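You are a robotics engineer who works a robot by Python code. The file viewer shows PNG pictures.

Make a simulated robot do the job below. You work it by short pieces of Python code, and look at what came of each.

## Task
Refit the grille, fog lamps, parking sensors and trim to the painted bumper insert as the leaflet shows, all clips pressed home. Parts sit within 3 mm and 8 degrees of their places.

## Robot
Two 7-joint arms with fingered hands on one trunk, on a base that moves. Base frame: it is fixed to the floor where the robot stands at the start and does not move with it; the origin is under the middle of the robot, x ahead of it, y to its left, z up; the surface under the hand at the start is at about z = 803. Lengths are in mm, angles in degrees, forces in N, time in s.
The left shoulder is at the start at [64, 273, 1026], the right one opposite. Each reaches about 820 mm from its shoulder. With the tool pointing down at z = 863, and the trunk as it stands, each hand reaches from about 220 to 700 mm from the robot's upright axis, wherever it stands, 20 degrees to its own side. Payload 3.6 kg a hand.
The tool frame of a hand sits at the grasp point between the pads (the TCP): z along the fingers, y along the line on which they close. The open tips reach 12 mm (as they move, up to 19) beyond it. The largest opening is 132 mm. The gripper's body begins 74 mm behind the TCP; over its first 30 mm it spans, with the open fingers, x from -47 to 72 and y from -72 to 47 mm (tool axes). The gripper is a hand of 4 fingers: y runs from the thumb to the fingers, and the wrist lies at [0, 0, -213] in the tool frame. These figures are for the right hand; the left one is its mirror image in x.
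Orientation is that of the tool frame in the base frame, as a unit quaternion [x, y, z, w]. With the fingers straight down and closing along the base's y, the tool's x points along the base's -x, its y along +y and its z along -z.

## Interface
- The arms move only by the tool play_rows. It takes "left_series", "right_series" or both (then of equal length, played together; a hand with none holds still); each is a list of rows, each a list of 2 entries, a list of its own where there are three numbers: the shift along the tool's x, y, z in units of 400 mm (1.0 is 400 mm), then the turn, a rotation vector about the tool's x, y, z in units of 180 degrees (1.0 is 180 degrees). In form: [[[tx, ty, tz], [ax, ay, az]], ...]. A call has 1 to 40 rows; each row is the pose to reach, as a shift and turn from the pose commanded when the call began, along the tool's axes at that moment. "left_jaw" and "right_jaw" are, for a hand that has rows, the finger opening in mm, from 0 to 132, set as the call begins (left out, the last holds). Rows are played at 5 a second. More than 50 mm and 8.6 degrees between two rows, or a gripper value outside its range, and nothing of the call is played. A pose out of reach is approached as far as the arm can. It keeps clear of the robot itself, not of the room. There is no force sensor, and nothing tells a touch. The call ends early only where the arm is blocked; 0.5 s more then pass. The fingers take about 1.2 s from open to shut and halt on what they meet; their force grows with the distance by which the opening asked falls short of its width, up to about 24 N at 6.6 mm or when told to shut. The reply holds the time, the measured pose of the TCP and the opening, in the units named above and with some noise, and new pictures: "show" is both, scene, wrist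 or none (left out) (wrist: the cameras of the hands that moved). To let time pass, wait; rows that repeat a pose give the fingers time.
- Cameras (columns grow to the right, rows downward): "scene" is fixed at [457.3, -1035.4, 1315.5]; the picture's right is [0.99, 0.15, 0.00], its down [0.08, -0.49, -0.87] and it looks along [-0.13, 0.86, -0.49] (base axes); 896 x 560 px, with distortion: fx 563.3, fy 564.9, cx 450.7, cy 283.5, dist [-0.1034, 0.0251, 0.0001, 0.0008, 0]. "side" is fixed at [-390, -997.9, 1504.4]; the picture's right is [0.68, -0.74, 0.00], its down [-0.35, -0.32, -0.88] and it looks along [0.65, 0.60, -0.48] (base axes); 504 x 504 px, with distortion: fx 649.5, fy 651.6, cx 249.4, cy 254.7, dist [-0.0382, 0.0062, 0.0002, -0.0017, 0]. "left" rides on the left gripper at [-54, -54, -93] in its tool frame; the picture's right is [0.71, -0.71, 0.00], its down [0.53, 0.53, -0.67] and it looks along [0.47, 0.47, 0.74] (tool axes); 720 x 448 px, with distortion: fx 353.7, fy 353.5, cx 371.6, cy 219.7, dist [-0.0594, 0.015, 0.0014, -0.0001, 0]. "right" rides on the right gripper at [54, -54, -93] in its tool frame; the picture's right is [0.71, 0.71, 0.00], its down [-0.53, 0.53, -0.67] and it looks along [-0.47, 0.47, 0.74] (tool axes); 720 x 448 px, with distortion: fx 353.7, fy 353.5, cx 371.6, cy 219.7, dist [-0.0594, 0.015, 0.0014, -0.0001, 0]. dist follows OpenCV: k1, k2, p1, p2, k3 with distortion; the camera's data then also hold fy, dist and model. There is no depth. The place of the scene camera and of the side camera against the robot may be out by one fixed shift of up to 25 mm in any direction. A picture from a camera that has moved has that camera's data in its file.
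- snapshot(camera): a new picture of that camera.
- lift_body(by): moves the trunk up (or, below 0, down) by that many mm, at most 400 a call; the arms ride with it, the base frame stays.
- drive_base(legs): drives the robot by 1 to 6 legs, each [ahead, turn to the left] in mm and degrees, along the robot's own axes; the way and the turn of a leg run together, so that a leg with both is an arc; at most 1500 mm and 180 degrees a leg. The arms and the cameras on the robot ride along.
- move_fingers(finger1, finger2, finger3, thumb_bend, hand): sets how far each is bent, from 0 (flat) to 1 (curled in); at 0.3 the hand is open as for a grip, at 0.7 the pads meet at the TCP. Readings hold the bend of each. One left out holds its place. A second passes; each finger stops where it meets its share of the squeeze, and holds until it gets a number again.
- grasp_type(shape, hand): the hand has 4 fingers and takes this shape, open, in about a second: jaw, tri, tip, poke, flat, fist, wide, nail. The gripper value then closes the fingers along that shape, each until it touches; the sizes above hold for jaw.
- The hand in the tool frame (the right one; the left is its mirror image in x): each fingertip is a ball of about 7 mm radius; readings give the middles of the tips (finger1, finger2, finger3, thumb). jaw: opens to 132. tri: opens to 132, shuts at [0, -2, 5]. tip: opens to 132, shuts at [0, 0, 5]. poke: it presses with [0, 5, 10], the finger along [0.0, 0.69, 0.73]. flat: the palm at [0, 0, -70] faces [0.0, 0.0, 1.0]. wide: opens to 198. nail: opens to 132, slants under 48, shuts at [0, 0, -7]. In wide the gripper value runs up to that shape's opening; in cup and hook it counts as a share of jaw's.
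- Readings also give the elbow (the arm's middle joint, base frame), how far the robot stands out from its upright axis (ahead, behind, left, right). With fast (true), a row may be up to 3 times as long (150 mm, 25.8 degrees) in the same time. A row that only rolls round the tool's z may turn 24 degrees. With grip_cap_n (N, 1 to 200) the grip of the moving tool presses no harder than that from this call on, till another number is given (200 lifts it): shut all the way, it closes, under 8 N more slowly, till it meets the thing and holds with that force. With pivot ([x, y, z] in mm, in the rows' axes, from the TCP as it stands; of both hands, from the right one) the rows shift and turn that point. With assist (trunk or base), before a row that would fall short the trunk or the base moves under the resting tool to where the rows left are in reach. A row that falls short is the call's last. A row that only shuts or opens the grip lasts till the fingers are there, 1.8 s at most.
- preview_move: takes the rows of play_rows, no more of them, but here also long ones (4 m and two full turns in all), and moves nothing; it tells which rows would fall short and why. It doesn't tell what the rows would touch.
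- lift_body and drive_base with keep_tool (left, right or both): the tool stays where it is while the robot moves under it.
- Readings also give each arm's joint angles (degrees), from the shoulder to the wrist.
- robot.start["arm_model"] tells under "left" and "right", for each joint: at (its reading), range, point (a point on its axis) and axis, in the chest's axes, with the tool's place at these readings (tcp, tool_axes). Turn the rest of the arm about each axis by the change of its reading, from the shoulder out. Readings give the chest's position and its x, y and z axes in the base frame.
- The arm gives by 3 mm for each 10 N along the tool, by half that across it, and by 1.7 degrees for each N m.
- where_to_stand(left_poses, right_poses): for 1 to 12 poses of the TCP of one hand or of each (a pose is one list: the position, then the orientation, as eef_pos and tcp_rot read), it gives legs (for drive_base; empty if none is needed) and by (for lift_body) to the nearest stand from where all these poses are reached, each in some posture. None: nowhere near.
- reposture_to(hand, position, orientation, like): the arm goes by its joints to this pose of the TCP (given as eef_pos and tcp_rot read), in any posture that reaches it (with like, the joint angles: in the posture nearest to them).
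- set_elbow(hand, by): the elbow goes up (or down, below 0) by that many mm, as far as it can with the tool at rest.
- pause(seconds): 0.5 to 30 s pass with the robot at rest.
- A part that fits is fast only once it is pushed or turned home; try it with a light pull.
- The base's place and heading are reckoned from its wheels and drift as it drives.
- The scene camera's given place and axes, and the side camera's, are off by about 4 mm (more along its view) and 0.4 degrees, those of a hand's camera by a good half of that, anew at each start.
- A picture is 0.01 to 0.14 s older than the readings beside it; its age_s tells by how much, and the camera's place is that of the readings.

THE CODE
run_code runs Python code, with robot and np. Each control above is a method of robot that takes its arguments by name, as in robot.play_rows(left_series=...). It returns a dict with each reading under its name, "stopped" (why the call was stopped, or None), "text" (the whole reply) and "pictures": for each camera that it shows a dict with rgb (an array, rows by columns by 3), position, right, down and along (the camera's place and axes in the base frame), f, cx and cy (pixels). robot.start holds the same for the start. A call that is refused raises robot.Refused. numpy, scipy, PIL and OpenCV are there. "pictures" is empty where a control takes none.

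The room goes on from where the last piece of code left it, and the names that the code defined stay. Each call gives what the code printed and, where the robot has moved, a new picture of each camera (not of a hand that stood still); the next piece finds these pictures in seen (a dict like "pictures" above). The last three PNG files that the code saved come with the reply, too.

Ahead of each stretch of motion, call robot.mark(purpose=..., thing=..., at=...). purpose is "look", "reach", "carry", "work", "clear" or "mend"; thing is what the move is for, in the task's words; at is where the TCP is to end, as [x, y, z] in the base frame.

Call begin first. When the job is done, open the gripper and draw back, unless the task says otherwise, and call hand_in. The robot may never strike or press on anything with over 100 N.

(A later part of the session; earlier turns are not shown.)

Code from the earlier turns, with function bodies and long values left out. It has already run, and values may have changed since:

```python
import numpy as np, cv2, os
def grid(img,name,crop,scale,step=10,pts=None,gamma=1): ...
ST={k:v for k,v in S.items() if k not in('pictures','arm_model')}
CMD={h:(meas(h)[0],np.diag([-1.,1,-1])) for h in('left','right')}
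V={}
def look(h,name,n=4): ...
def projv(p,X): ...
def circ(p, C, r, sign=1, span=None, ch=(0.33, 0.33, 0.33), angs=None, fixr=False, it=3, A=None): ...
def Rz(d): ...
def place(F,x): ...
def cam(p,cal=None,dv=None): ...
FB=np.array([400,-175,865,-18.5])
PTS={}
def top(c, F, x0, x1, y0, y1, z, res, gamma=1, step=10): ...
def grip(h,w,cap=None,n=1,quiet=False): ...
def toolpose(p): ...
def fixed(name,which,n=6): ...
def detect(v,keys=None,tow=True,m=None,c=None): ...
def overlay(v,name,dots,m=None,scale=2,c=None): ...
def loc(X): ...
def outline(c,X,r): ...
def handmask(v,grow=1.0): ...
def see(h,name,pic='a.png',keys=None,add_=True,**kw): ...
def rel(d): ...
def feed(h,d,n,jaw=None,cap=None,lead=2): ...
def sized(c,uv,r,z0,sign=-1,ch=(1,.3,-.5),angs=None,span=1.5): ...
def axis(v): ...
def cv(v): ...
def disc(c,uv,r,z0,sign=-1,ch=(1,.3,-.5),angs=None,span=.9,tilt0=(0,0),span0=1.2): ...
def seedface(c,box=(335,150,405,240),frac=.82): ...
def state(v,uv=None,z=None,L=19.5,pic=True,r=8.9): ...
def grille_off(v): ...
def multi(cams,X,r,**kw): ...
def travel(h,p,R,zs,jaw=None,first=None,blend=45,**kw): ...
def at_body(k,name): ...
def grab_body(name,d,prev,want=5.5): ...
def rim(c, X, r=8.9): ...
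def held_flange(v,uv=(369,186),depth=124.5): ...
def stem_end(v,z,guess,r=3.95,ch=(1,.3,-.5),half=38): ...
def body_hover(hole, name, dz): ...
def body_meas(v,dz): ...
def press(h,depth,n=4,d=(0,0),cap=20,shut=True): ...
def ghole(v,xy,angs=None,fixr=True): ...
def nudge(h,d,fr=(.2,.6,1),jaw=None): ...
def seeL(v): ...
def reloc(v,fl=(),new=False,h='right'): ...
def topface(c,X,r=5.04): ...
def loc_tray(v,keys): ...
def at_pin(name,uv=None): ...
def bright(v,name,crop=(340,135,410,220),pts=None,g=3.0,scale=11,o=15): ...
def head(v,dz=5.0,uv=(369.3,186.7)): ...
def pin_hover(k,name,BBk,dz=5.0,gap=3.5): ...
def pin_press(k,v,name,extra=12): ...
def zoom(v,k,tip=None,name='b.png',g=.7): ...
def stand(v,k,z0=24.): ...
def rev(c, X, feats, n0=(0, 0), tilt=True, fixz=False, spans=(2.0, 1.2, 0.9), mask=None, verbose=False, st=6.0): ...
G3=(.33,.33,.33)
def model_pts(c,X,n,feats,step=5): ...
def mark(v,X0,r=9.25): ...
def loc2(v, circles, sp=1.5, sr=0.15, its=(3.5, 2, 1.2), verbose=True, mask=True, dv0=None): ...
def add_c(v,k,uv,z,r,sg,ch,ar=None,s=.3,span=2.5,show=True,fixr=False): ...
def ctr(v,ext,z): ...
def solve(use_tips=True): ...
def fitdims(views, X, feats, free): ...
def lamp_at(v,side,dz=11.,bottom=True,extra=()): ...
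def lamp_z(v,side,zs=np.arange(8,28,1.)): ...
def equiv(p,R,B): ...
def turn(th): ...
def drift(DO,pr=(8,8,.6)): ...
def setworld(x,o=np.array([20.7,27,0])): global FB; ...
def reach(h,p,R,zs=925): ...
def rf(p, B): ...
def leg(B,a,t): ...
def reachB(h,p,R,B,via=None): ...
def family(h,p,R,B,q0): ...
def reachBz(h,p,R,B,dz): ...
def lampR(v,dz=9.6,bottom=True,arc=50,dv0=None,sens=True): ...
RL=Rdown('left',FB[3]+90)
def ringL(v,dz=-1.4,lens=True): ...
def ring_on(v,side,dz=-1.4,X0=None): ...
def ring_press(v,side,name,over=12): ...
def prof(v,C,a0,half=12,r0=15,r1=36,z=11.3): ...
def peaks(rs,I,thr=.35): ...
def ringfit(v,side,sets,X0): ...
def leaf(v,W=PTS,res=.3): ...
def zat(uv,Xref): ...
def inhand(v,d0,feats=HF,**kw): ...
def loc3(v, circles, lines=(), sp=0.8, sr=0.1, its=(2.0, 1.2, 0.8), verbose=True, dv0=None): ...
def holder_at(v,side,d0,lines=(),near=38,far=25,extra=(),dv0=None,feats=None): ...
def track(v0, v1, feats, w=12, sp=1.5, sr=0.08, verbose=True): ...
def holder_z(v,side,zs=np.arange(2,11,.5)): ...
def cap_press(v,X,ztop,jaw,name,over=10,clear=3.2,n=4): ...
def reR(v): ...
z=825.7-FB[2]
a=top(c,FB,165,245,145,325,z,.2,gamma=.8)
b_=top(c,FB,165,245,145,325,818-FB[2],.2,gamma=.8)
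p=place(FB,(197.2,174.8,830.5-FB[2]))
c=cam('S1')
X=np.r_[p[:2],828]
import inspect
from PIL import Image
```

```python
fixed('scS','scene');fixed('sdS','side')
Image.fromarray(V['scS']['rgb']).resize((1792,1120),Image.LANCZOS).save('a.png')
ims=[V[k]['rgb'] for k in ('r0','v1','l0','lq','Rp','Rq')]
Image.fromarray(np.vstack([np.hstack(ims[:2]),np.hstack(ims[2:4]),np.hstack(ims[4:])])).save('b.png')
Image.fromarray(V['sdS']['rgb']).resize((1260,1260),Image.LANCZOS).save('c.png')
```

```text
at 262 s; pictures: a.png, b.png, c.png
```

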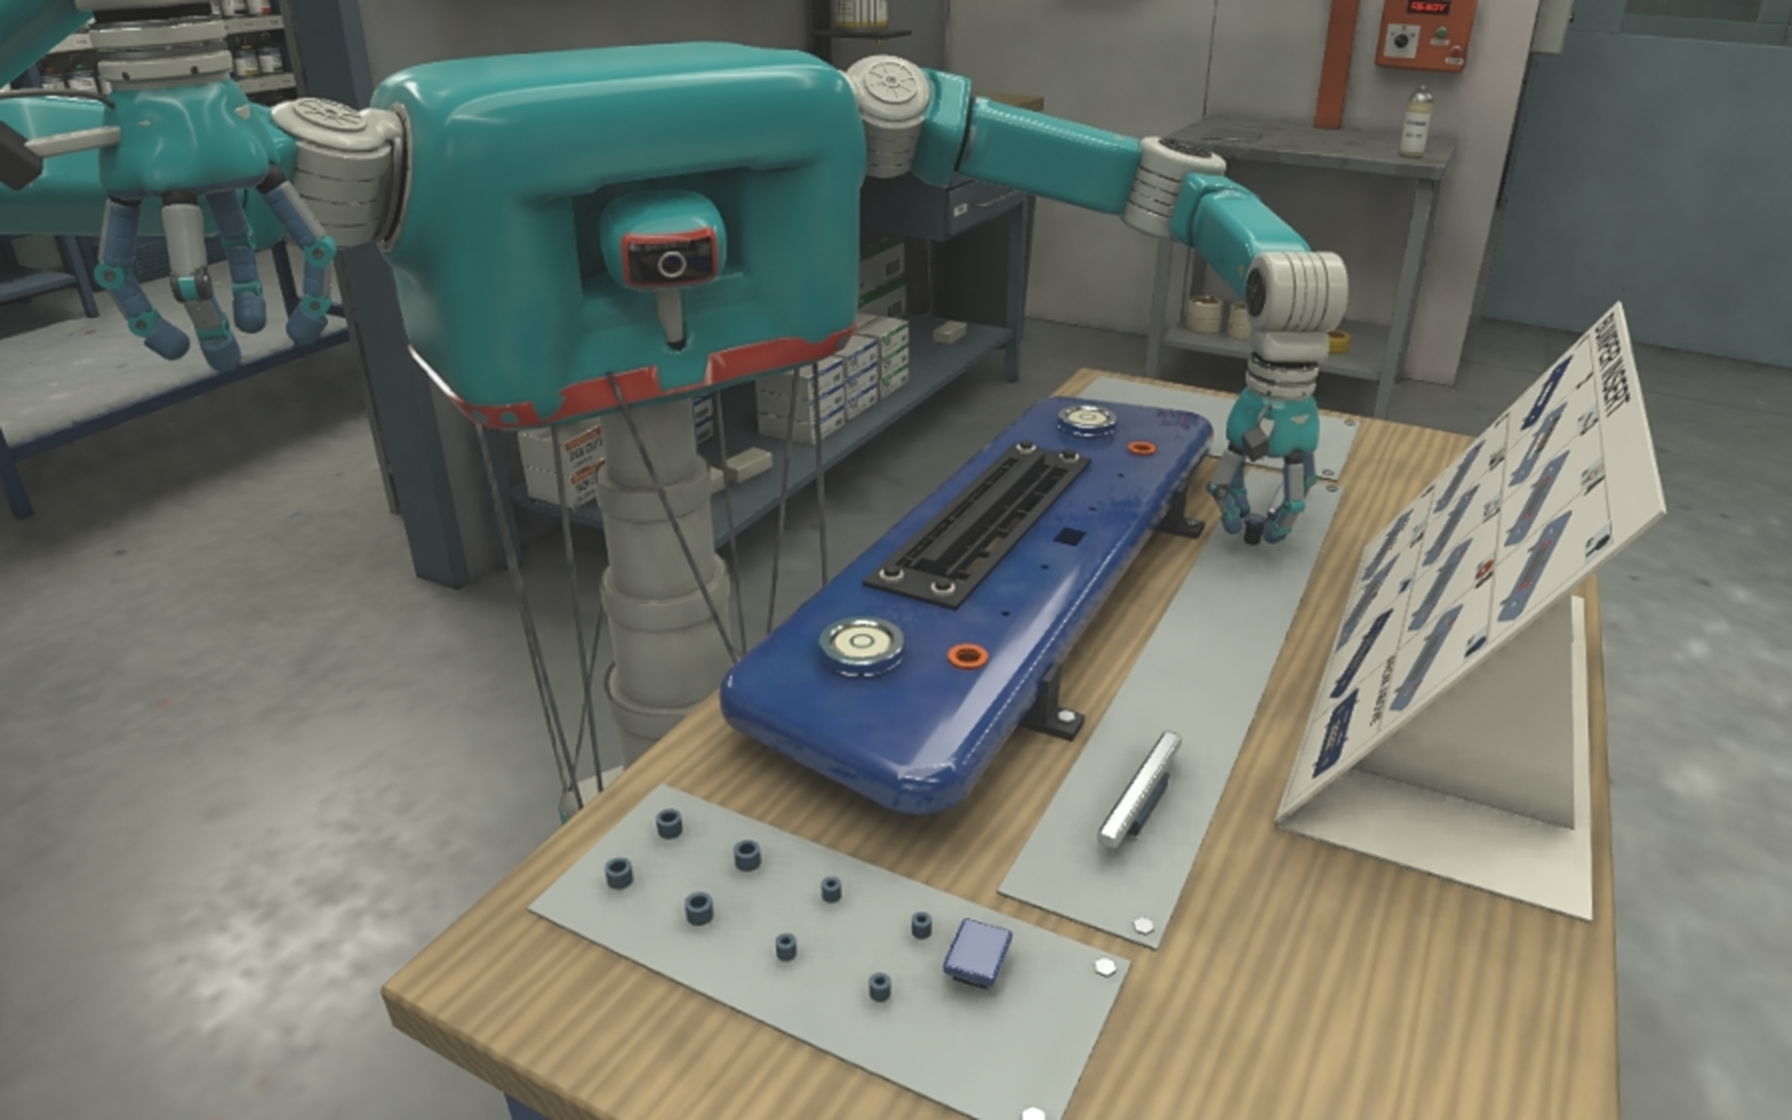

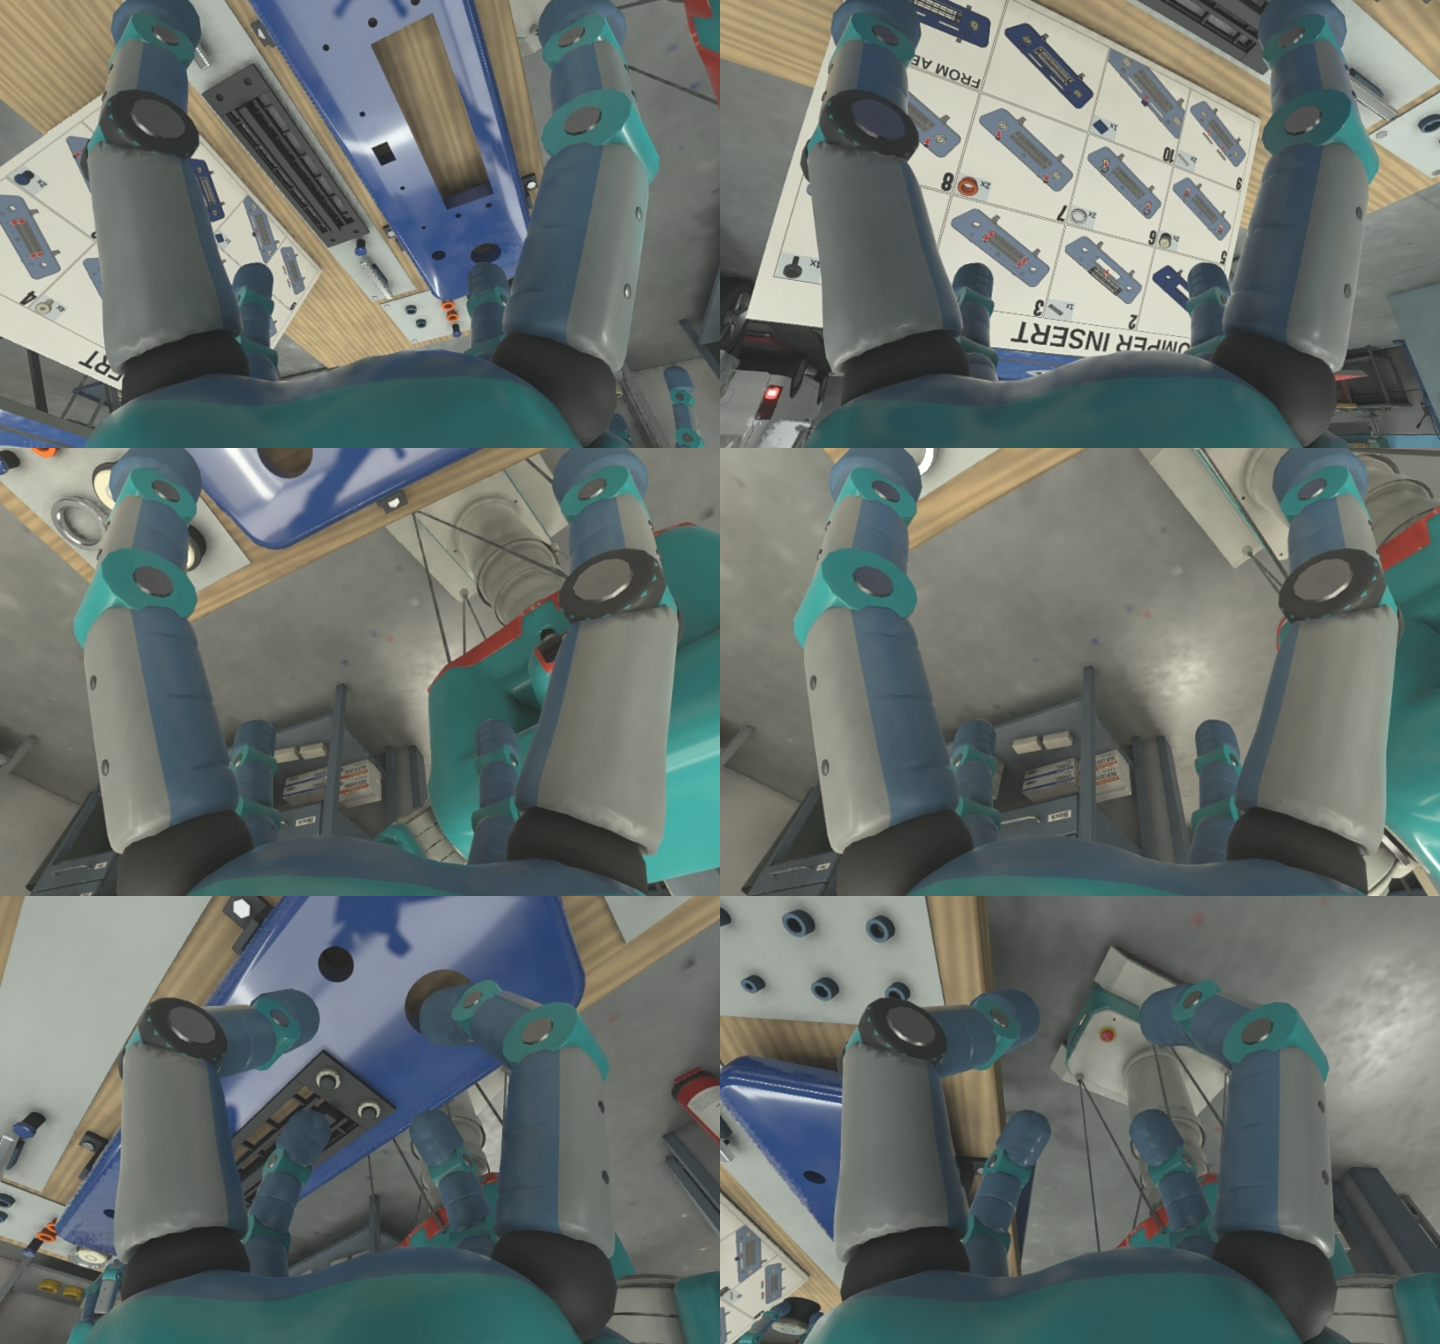

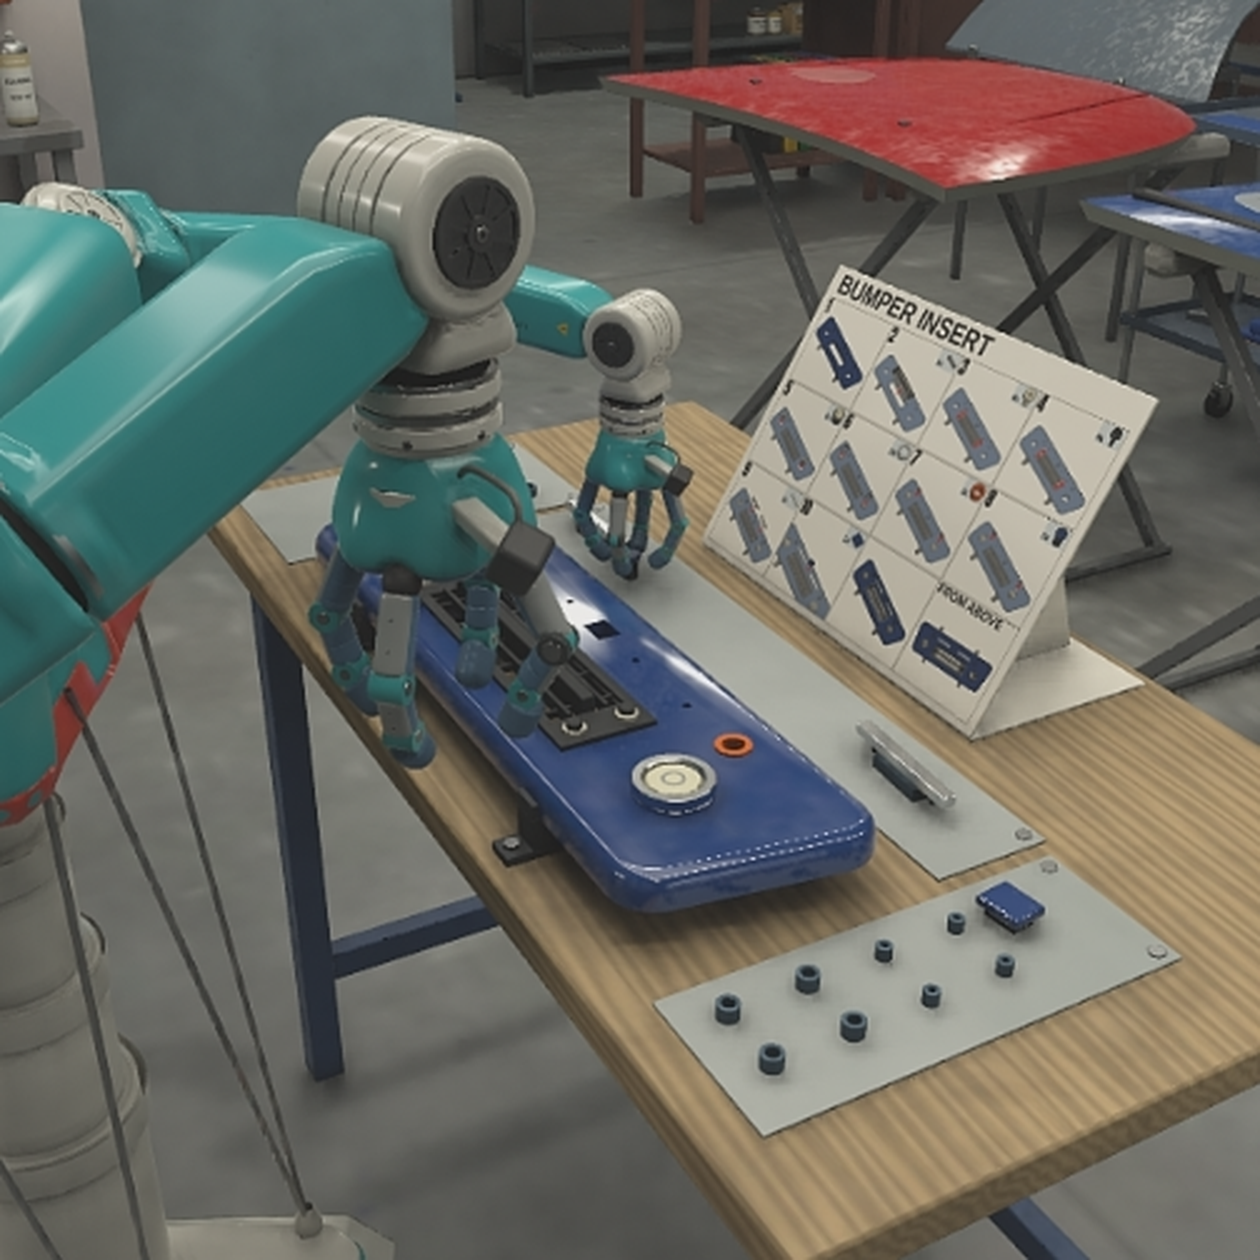

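```python
import linecache
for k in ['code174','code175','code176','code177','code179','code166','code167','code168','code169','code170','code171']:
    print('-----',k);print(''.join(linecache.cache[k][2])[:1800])
for v in ['P4','P5','P6','P7','P8','Q3','Q4','Q5','Q6','Q7']:
    print(v,np.round(loc(axis(v)),2).tolist(),np.round(loc(toolpose(v)[0]),2).tolist())
```

```text
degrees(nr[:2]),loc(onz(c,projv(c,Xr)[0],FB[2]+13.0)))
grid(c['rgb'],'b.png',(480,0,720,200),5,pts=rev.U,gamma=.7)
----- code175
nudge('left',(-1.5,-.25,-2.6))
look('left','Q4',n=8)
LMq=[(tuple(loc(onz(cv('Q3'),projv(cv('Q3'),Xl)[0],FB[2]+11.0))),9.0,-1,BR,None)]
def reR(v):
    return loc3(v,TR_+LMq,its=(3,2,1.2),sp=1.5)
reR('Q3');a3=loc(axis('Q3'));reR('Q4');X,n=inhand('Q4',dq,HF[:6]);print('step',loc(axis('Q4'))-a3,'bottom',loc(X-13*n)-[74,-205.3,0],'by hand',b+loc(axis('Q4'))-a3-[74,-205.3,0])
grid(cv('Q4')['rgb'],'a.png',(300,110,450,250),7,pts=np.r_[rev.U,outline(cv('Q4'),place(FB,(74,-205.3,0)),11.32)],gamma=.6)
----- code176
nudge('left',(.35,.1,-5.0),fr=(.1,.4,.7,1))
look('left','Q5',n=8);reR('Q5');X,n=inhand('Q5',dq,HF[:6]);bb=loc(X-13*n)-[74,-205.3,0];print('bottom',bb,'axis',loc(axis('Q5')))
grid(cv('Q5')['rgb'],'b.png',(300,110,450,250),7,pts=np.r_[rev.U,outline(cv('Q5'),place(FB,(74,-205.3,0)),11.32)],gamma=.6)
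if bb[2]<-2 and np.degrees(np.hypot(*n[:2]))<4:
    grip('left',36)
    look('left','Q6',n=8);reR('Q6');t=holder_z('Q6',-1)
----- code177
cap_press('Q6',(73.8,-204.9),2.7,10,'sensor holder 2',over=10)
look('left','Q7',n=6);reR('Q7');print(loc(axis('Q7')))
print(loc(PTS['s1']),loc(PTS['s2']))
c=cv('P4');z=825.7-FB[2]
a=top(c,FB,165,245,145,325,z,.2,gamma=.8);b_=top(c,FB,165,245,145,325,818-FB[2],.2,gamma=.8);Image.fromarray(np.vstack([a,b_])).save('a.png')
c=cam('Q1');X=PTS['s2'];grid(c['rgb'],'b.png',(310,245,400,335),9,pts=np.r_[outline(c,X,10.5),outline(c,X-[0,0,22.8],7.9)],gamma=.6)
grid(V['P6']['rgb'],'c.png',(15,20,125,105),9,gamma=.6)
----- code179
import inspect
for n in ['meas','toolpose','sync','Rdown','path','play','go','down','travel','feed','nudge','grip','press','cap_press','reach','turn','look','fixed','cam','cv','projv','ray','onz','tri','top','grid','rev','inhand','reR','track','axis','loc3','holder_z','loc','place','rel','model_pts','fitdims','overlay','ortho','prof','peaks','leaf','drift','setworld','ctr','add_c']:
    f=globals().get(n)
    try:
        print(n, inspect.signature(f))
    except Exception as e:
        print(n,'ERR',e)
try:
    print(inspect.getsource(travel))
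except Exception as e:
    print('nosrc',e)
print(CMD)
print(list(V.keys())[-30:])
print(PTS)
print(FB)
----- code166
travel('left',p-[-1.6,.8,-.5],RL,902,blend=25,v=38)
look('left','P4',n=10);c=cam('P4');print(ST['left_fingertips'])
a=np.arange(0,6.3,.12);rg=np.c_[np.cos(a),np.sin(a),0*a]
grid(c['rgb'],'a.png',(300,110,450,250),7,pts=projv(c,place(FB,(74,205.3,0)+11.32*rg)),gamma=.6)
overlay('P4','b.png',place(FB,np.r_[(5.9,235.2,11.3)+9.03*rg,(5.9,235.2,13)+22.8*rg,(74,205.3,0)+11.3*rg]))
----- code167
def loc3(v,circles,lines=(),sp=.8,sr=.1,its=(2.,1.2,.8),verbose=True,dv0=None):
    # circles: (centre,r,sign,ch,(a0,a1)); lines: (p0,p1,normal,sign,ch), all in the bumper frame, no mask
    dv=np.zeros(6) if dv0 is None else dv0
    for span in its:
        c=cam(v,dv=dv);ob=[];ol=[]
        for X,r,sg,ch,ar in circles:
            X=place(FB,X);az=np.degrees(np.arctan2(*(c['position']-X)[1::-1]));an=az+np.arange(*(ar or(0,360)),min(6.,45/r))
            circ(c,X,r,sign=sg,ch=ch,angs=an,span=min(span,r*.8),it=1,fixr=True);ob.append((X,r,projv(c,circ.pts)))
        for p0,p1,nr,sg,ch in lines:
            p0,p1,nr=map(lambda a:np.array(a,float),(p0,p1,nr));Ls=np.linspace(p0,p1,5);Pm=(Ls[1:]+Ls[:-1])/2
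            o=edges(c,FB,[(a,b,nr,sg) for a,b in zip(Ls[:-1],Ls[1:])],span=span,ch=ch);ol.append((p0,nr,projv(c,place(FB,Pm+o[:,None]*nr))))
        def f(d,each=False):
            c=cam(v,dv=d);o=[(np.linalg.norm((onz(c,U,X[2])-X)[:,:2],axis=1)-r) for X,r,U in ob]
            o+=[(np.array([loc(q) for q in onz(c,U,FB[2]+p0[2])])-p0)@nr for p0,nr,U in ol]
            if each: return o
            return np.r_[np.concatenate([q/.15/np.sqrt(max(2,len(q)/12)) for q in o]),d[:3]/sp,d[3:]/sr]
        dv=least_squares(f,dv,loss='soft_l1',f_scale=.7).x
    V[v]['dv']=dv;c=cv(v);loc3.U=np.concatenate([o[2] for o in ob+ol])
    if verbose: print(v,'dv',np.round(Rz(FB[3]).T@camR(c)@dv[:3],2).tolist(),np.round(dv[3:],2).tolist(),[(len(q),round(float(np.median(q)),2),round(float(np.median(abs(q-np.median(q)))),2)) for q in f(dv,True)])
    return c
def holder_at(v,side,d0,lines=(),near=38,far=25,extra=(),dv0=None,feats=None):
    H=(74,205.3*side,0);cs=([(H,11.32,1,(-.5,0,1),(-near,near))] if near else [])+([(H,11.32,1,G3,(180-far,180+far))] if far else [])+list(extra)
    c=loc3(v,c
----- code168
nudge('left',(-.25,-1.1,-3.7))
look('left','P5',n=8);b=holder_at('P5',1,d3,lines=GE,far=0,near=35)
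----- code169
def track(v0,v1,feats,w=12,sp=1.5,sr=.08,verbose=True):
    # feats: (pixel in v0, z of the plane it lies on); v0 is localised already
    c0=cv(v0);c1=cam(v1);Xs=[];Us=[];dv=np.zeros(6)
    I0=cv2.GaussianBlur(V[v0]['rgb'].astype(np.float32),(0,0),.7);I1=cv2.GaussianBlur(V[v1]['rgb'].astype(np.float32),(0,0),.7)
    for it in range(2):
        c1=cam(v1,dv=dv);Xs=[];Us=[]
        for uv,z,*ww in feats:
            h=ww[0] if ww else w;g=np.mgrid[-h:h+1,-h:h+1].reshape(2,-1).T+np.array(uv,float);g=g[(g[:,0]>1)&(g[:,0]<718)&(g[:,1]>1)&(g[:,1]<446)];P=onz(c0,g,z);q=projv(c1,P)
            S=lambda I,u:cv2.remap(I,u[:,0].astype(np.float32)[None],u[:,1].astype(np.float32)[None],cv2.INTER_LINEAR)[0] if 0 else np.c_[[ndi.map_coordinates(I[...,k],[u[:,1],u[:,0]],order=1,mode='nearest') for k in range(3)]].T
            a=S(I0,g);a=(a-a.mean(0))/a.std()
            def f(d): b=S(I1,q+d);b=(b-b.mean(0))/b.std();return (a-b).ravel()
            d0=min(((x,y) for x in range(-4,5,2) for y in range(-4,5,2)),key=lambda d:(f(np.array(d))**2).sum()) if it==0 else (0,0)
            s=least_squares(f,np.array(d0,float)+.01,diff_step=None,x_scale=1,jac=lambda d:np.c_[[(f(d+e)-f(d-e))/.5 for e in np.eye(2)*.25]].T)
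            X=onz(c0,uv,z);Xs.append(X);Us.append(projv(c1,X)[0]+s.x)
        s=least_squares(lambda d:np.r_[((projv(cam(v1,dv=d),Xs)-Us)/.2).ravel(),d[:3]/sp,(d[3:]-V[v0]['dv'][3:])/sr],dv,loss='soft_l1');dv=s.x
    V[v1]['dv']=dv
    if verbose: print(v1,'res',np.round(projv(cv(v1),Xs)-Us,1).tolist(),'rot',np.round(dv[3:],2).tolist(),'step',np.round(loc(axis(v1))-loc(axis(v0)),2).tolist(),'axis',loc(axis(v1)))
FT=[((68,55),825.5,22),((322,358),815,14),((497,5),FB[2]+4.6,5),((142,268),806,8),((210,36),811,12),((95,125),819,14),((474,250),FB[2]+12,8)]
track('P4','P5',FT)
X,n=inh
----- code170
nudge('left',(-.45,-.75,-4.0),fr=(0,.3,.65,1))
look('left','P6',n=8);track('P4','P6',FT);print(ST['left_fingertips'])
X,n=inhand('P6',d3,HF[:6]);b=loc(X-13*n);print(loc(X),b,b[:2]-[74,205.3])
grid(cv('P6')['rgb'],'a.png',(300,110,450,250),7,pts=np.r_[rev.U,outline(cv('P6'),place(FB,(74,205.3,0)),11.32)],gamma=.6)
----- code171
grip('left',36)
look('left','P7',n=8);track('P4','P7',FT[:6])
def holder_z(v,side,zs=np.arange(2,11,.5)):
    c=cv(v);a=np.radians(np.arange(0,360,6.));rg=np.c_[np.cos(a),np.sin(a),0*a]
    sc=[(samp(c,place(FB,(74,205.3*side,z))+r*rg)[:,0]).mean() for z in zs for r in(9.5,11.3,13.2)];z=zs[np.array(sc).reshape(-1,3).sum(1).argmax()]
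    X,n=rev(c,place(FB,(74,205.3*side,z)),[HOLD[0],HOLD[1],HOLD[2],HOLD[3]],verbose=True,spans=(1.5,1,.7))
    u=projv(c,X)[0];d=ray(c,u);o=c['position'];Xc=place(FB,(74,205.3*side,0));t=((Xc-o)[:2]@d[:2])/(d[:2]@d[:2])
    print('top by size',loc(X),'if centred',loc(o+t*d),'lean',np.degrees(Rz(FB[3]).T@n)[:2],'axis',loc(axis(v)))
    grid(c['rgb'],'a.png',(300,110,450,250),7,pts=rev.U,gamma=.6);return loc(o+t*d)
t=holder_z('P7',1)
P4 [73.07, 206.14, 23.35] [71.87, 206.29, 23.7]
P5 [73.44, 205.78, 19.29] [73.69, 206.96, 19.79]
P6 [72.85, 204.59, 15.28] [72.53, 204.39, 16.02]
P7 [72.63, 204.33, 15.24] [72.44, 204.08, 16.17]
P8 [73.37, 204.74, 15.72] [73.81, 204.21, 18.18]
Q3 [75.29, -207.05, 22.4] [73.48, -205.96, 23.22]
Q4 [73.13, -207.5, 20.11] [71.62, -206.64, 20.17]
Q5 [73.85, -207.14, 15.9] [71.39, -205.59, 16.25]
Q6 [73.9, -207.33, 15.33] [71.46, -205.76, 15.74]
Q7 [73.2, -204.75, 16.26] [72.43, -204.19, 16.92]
at 262 s; pictures: none, as the robot has not moved
```

```python
robot.mark(purpose='reach',thing='parking sensor 1',at=CMD['left'][0].tolist())
grip('left',0,cap=2.5)
look('left','S2',n=10);c=cam('S2');print(ST['left_fingertips'],toolpose('S2')[0])
X=toolpose('S2')[0]+rel((-1,.4,-2.3))
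g=grid(c['rgb'],'a.png',(310,120,440,240),8,gamma=.6)
grid(c['rgb'],'b.png',(310,120,440,240),8,pts=np.r_[outline(c,X,7.2),outline(c,X-[0,0,1.7],10.5),outline(c,X-[0,0,25],7.8)],gamma=.6)
```

```text
left: t=263.2 pos [646.6 -59.4 830.1] err [-1.4  0.8 -0.4] rot err [0.06, 0.1, 0.17] w 16.7 q [54.0, 62.0, -54.0, 85.0, -102.0, 85.0, -76.0]
[[-15.8, -0.1, 5.2], [0.3, 15.9, 4.7], [15.4, 0.4, 5.4], [-0.2, -13.5, 4.3]] [647.5 -57.9 831.2]
at 263 s; pictures: scene, left, side, a.png, b.png
```

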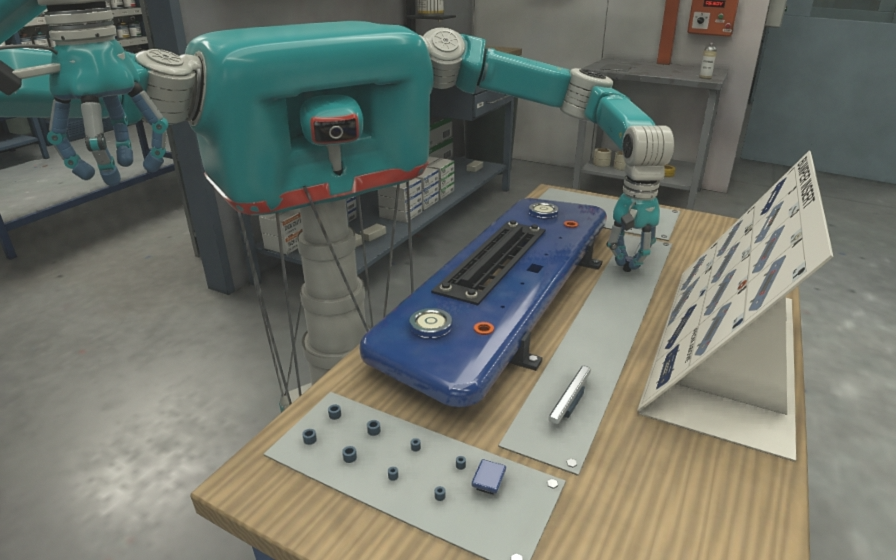

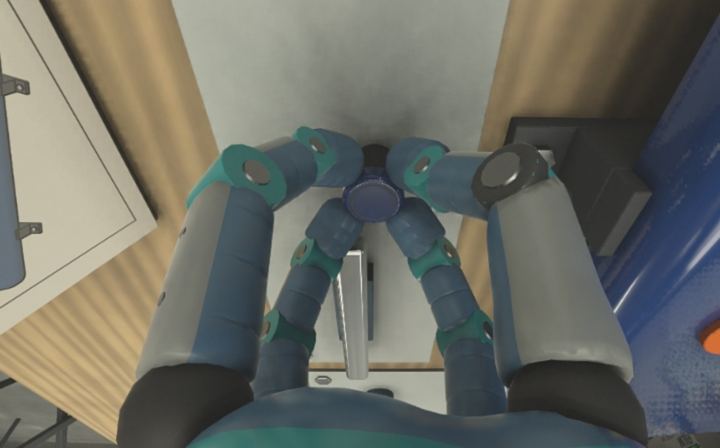

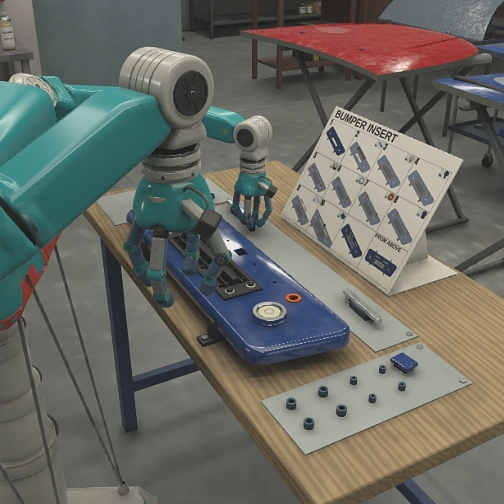

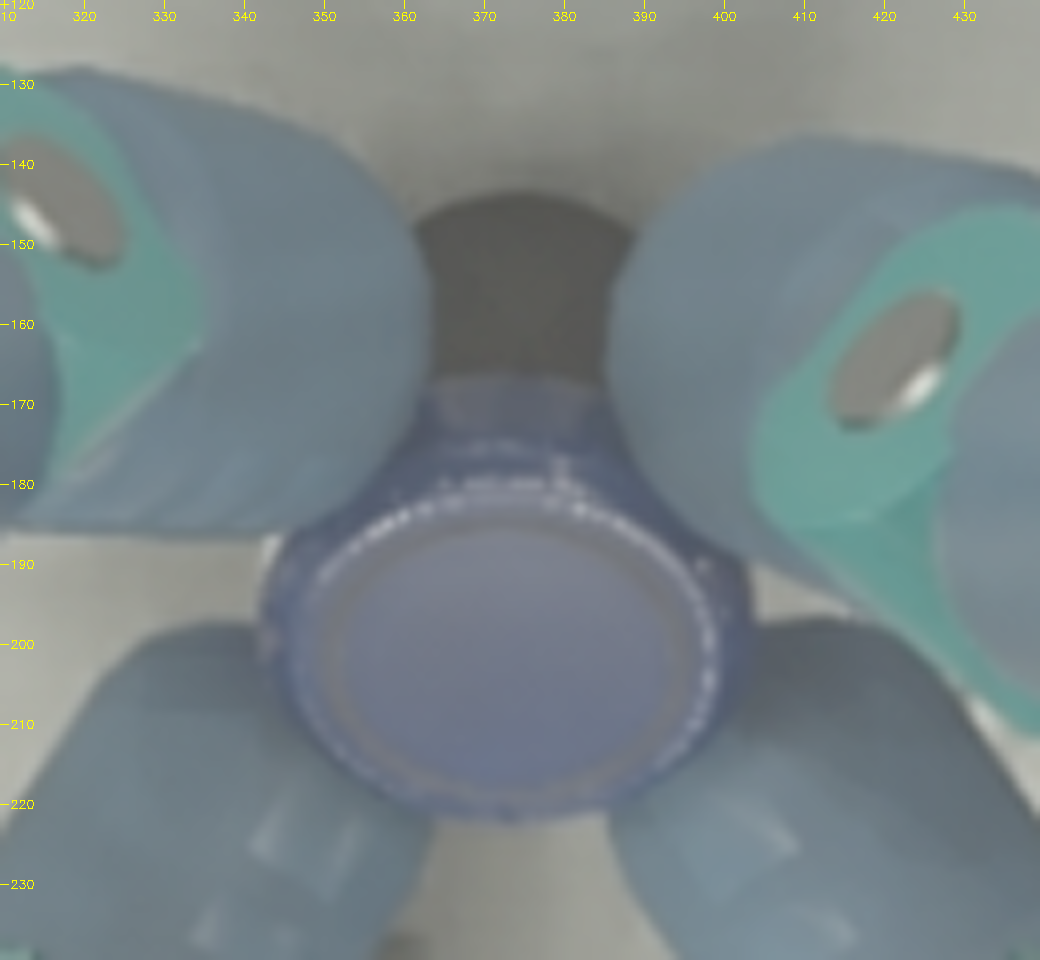

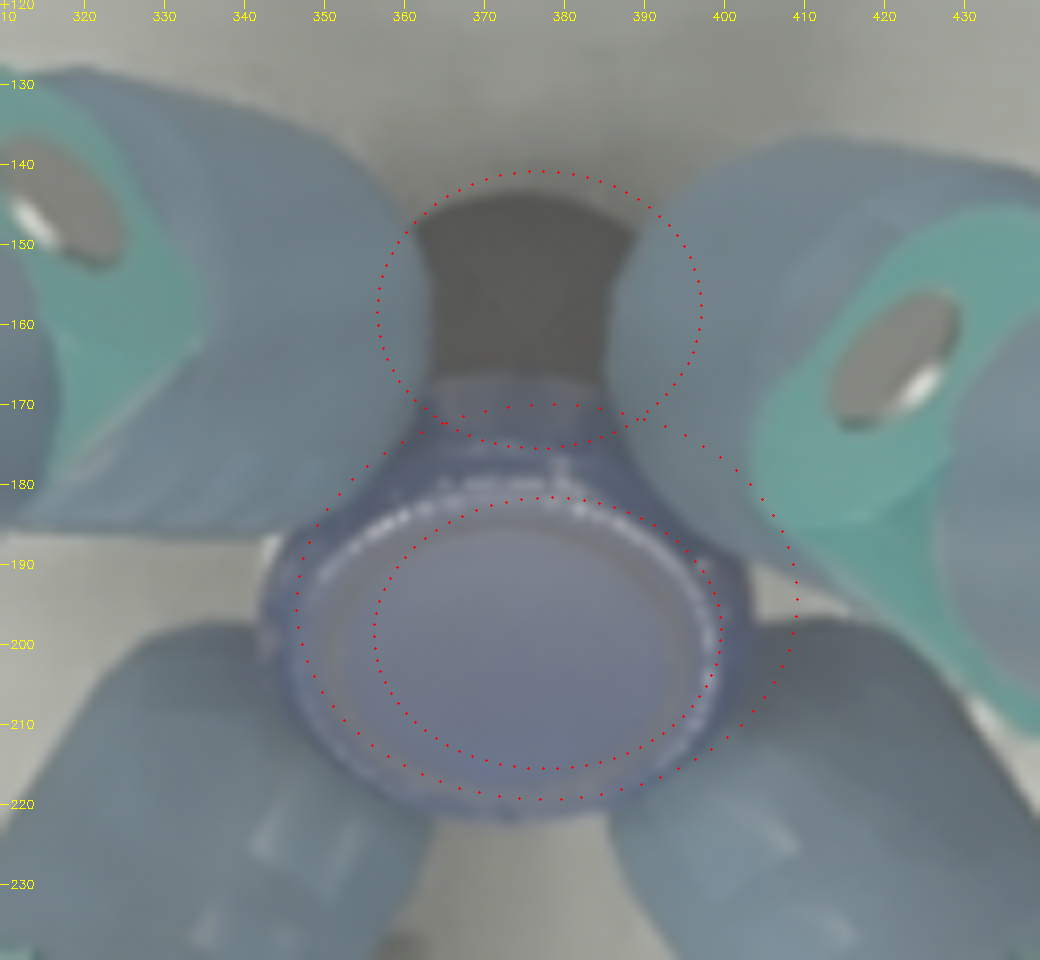

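```python
c=cam('S1');A=toolpose('S1')[0]
# body bottom on the tray
Xb=np.r_[(A+rel((-1,.4,0)))[:2],802.7];az=np.degrees(np.arctan2(*(c['position']-Xb)[1::-1]))
Cb,rb=circ(c,Xb,7.8,sign=1,span=2,ch=G3,angs=az+np.arange(-75,76,3.));U=[projv(c,circ.pts)];print(loc(Cb),rb,circ.res,Cb-A)
for z in (827,828,829):
    Ct,rt=circ(c,np.r_[Cb[:2],z],7.2,sign=1,span=1.,ch=(1,0,-1),angs=az+np.arange(0,360,3.));print(z,loc(Ct),rt,circ.res)
U.append(projv(c,circ.pts))
grid(c['rgb'],'a.png',(330,125,430,230),10,pts=np.concatenate(U),gamma=.6)
grid(c['rgb'],'b.png',(330,125,430,230),10,gamma=.6)
```

```text
[196.1 175.4 -56. ] 7.997907162710222 0.021693731707324915 [ -1.4   0.  -28. ]
827 [196.1 176.2 -31.7] 6.860222988231172 0.044241676785635065
828 [196.2 175.4 -30.7] 6.786415089299917 0.044127793929992
829 [196.2 174.6 -29.7] 6.712795453131979 0.04331086347116564
at 263 s; pictures: a.png, b.png
```

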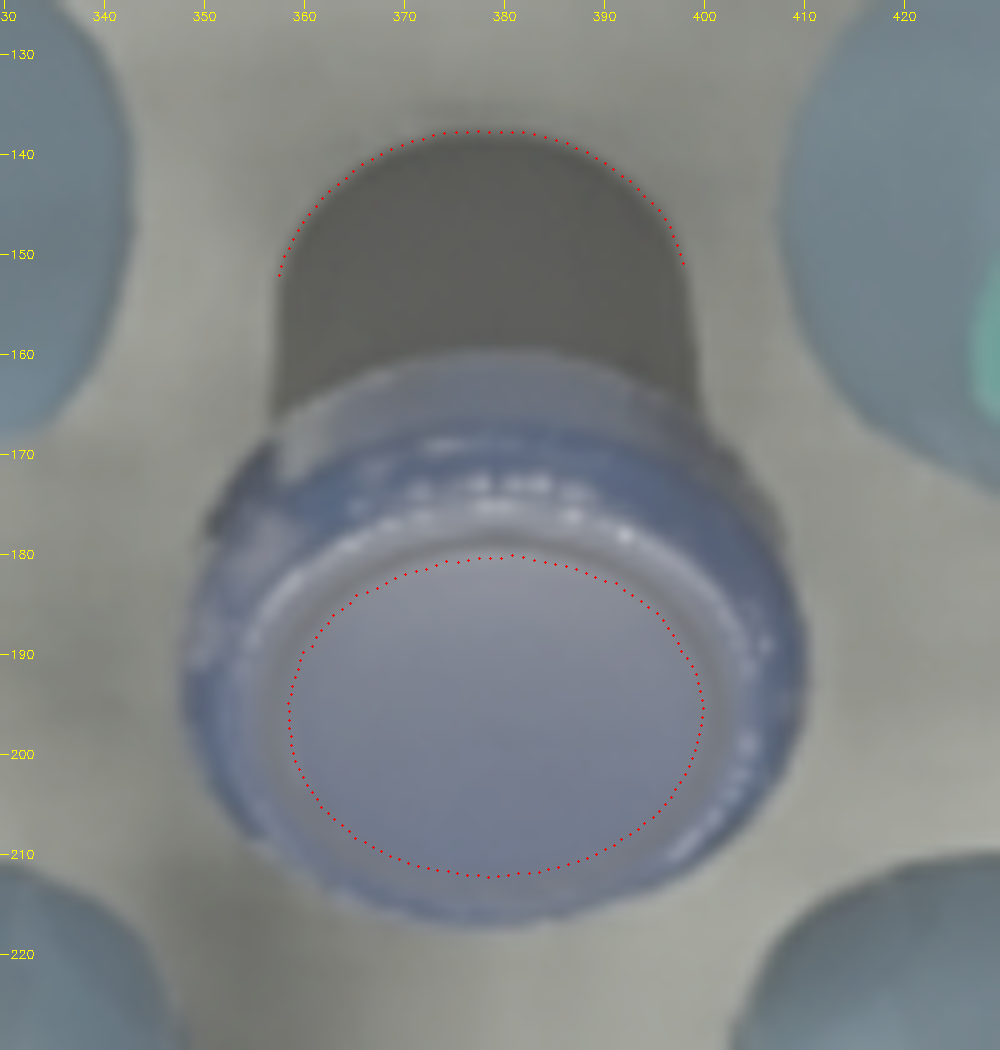

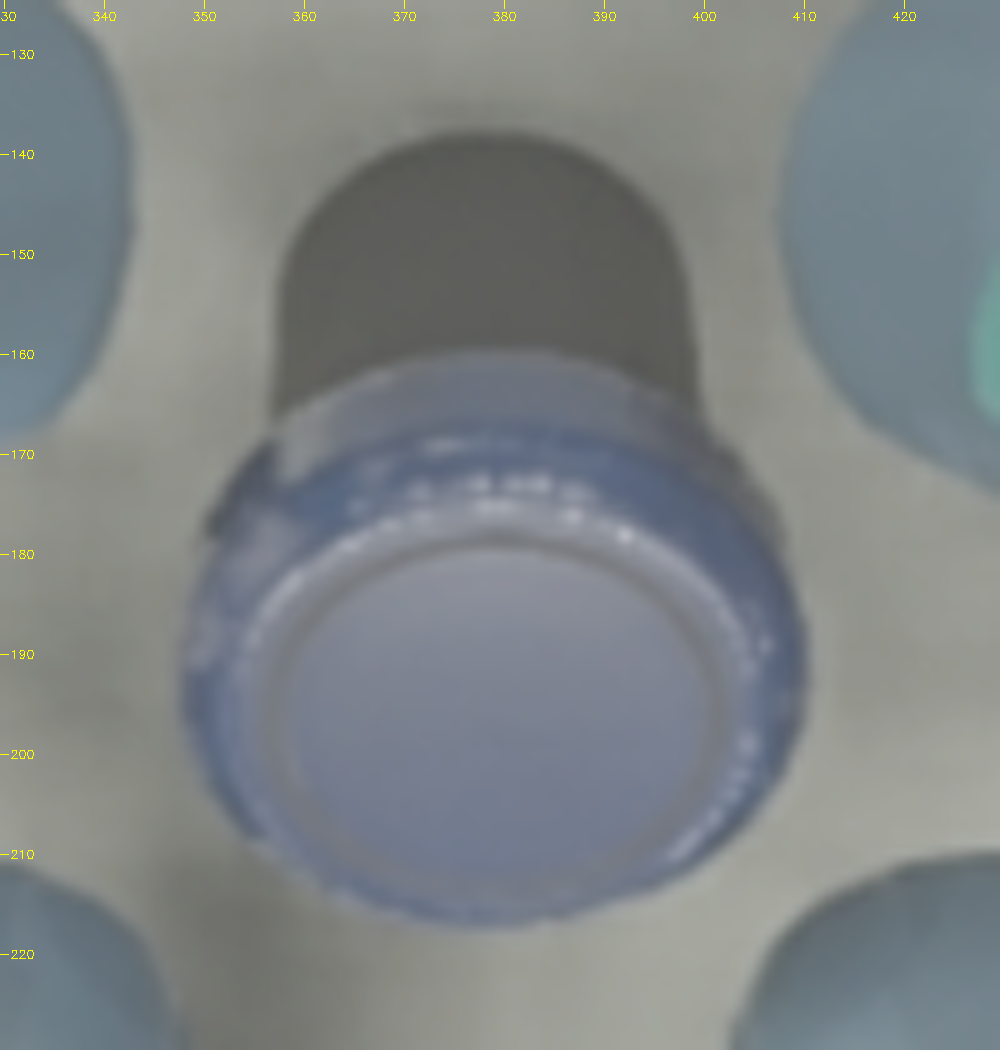

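```python
X1=np.r_[Cb[:2],828.0]
SEN=[(6.79,0,0,360,1,(1,0,-1)),(7.75,0,0,360,-1,(1,0,-1)),(8.0,-25.3,-38,38,1,G3),(10.4,-6.3,-22,22,-1,(0,0,1)),(10.5,-2.2,72,110,1,(1,0,-1)),(10.5,-2.2,-110,-72,1,(1,0,-1)),(9.3,-.4,160,200,1,(1,0,-1))]
SEN=fitdims(['S1'],X1,SEN,[0,0,0,0,0,0,0]);print(SEN)
X,n=rev(cam('S1'),X1,SEN,verbose=True,spans=(1,.7,.5));print(X-X1,np.degrees(n[:2]))
def sens(v,d0,feats=None,**kw):
    feats=feats or [SEN[0],SEN[1],SEN[2],SEN[3],SEN[6]]
    c=cv(v);A=axis(v);X,n=rev(c,A+d0,feats,verbose=True,spans=(1.0,.7,.5),**kw);b=X-25.3*n
    print(v,'top in hand (local)',np.round(Rz(FB[3]).T@(X-A),2).tolist(),'bottom',np.round(Rz(FB[3]).T@(b-A),2).tolist(),'lean',np.round(np.degrees(Rz(FB[3]).T@n)[:2],1).tolist());return X,n
X,n=sens('S2',rel((.7,1.6,-2.3)));ds=X-axis('S2')
grid(cv('S2')['rgb'],'a.png',(310,120,440,240),8,pts=rev.U,gamma=.6)
```

```text
6.79 0.0 0.055
7.94 -0.0 0.055
8.0 -25.3 0.018
10.44 -6.3 0.021
10.56 -2.2 0.071
10.44 -2.2 0.04
9.59 -0.4 0.052
[(np.float64(6.79), np.float64(0.0), 0, 360, 1, (1, 0, -1)), (np.float64(7.94), np.float64(-0.0), 0, 360, -1, (1, 0, -1)), (np.float64(8.0), np.float64(-25.3), -38, 38, 1, (0.33, 0.33, 0.33)), (np.float64(10.44), np.float64(-6.3), -22, 22, -1, (0, 0, 1)), (np.float64(10.56), np.float64(-2.2), 72, 110, 1, (1, 0, -1)), (np.float64(10.44), np.float64(-2.2), -110, -72, 1, (1, 0, -1)), (np.float64(9.59), np.float64(-0.4), 160, 200, 1, (1, 0, -1))]
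[(0.02, 0.03), (-0.01, 0.03), (-0.02, 0.02), (0.02, 0.02), (-0.01, 0.03), (0.03, 0.02), (0.0, 0.01)]
[ 0.1  0.  -0. ] [0.2 0.1]
[(0.03, 0.03), (-0.02, 0.04), (-0.01, 0.02), (0.01, 0.03), (-0.01, 0.02)]
S2 top in hand (local) [0.73, 2.3, -2.84] bottom [-0.04, 2.07, -28.13] lean [1.7, 0.5]
at 263 s; pictures: a.png
```

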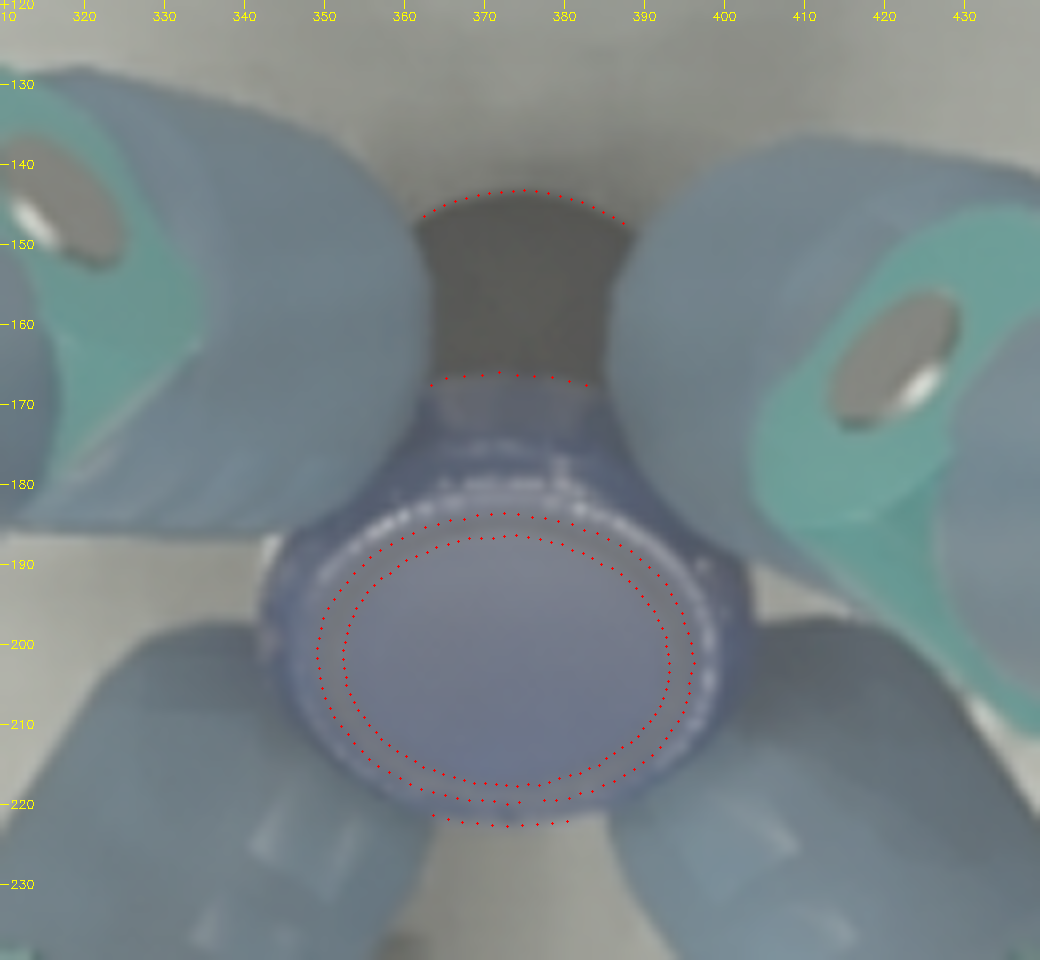

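```python
db=Rz(FB[3]).T@(X-25.3*n-axis('S2'))
p=place(FB,np.array([74,-205.3,2.8+4.2])-db)
robot.mark(purpose='carry',thing='parking sensor 1',at=p.tolist())
travel('left',p-[1,-.5,-1],RL,914,first=(3,10,24),blend=25,v=44)
look('left','S3',n=10);c=cam('S3');print(ST['left_fingertips'])
a=np.arange(0,6.3,.12);rg=np.c_[np.cos(a),np.sin(a),0*a]
reR('S3');c=cv('S3');print(loc(axis('S3')))
overlay('S3','b.png',place(FB,np.r_[(5.9,-235.2,11.3)+9.03*rg,(5.9,-235.2,13)+22.8*rg,(74,-205.3,2.8)+14.1*rg,(74.05,-138.3,0)+3.2*rg[::4],(74.05,-58,0)+3.2*rg[::4]]),c=c)
X,n=sens('S3',ds)
grid(c['rgb'],'a.png',(310,100,440,240),7,pts=np.r_[rev.U,outline(c,place(FB,(74,-205.3,2.8)),14.1),outline(c,place(FB,(74,-205.3,2.5)),8.45)],gamma=.6)
```

```text
left: t=267.0 pos [ 404.6 -379.2  894.2] err [-0.3  0.1 -0.6] rot err [0.06, 0.1, 0.17] w 16.7 q [88.0, 2.0, -62.0, 33.0, -104.0, 90.0, -62.0]
[[-15.2, 0.9, 5.4], [0.3, 15.9, 4.7], [15.4, 0.4, 5.4], [0.1, -15.1, 5.0]]
S3 dv [0.74, -1.29, -1.2] [0.03, 0.0, 0.1] [(60, 0.07, 0.04), (60, 0.08, 0.06), (72, -0.03, 0.02)]
[  74.2 -206.4   34.9]
[(-0.23, 0.15), (0.03, 0.05), (-0.02, 0.17), (-0.2, 0.02), (0.38, 0.08)]
S3 top in hand (local) [0.57, 0.89, -1.55] bottom [-0.56, 2.87, -26.75] lean [2.6, -4.5]
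at 267 s; pictures: scene, left, side, b.png, a.png
```

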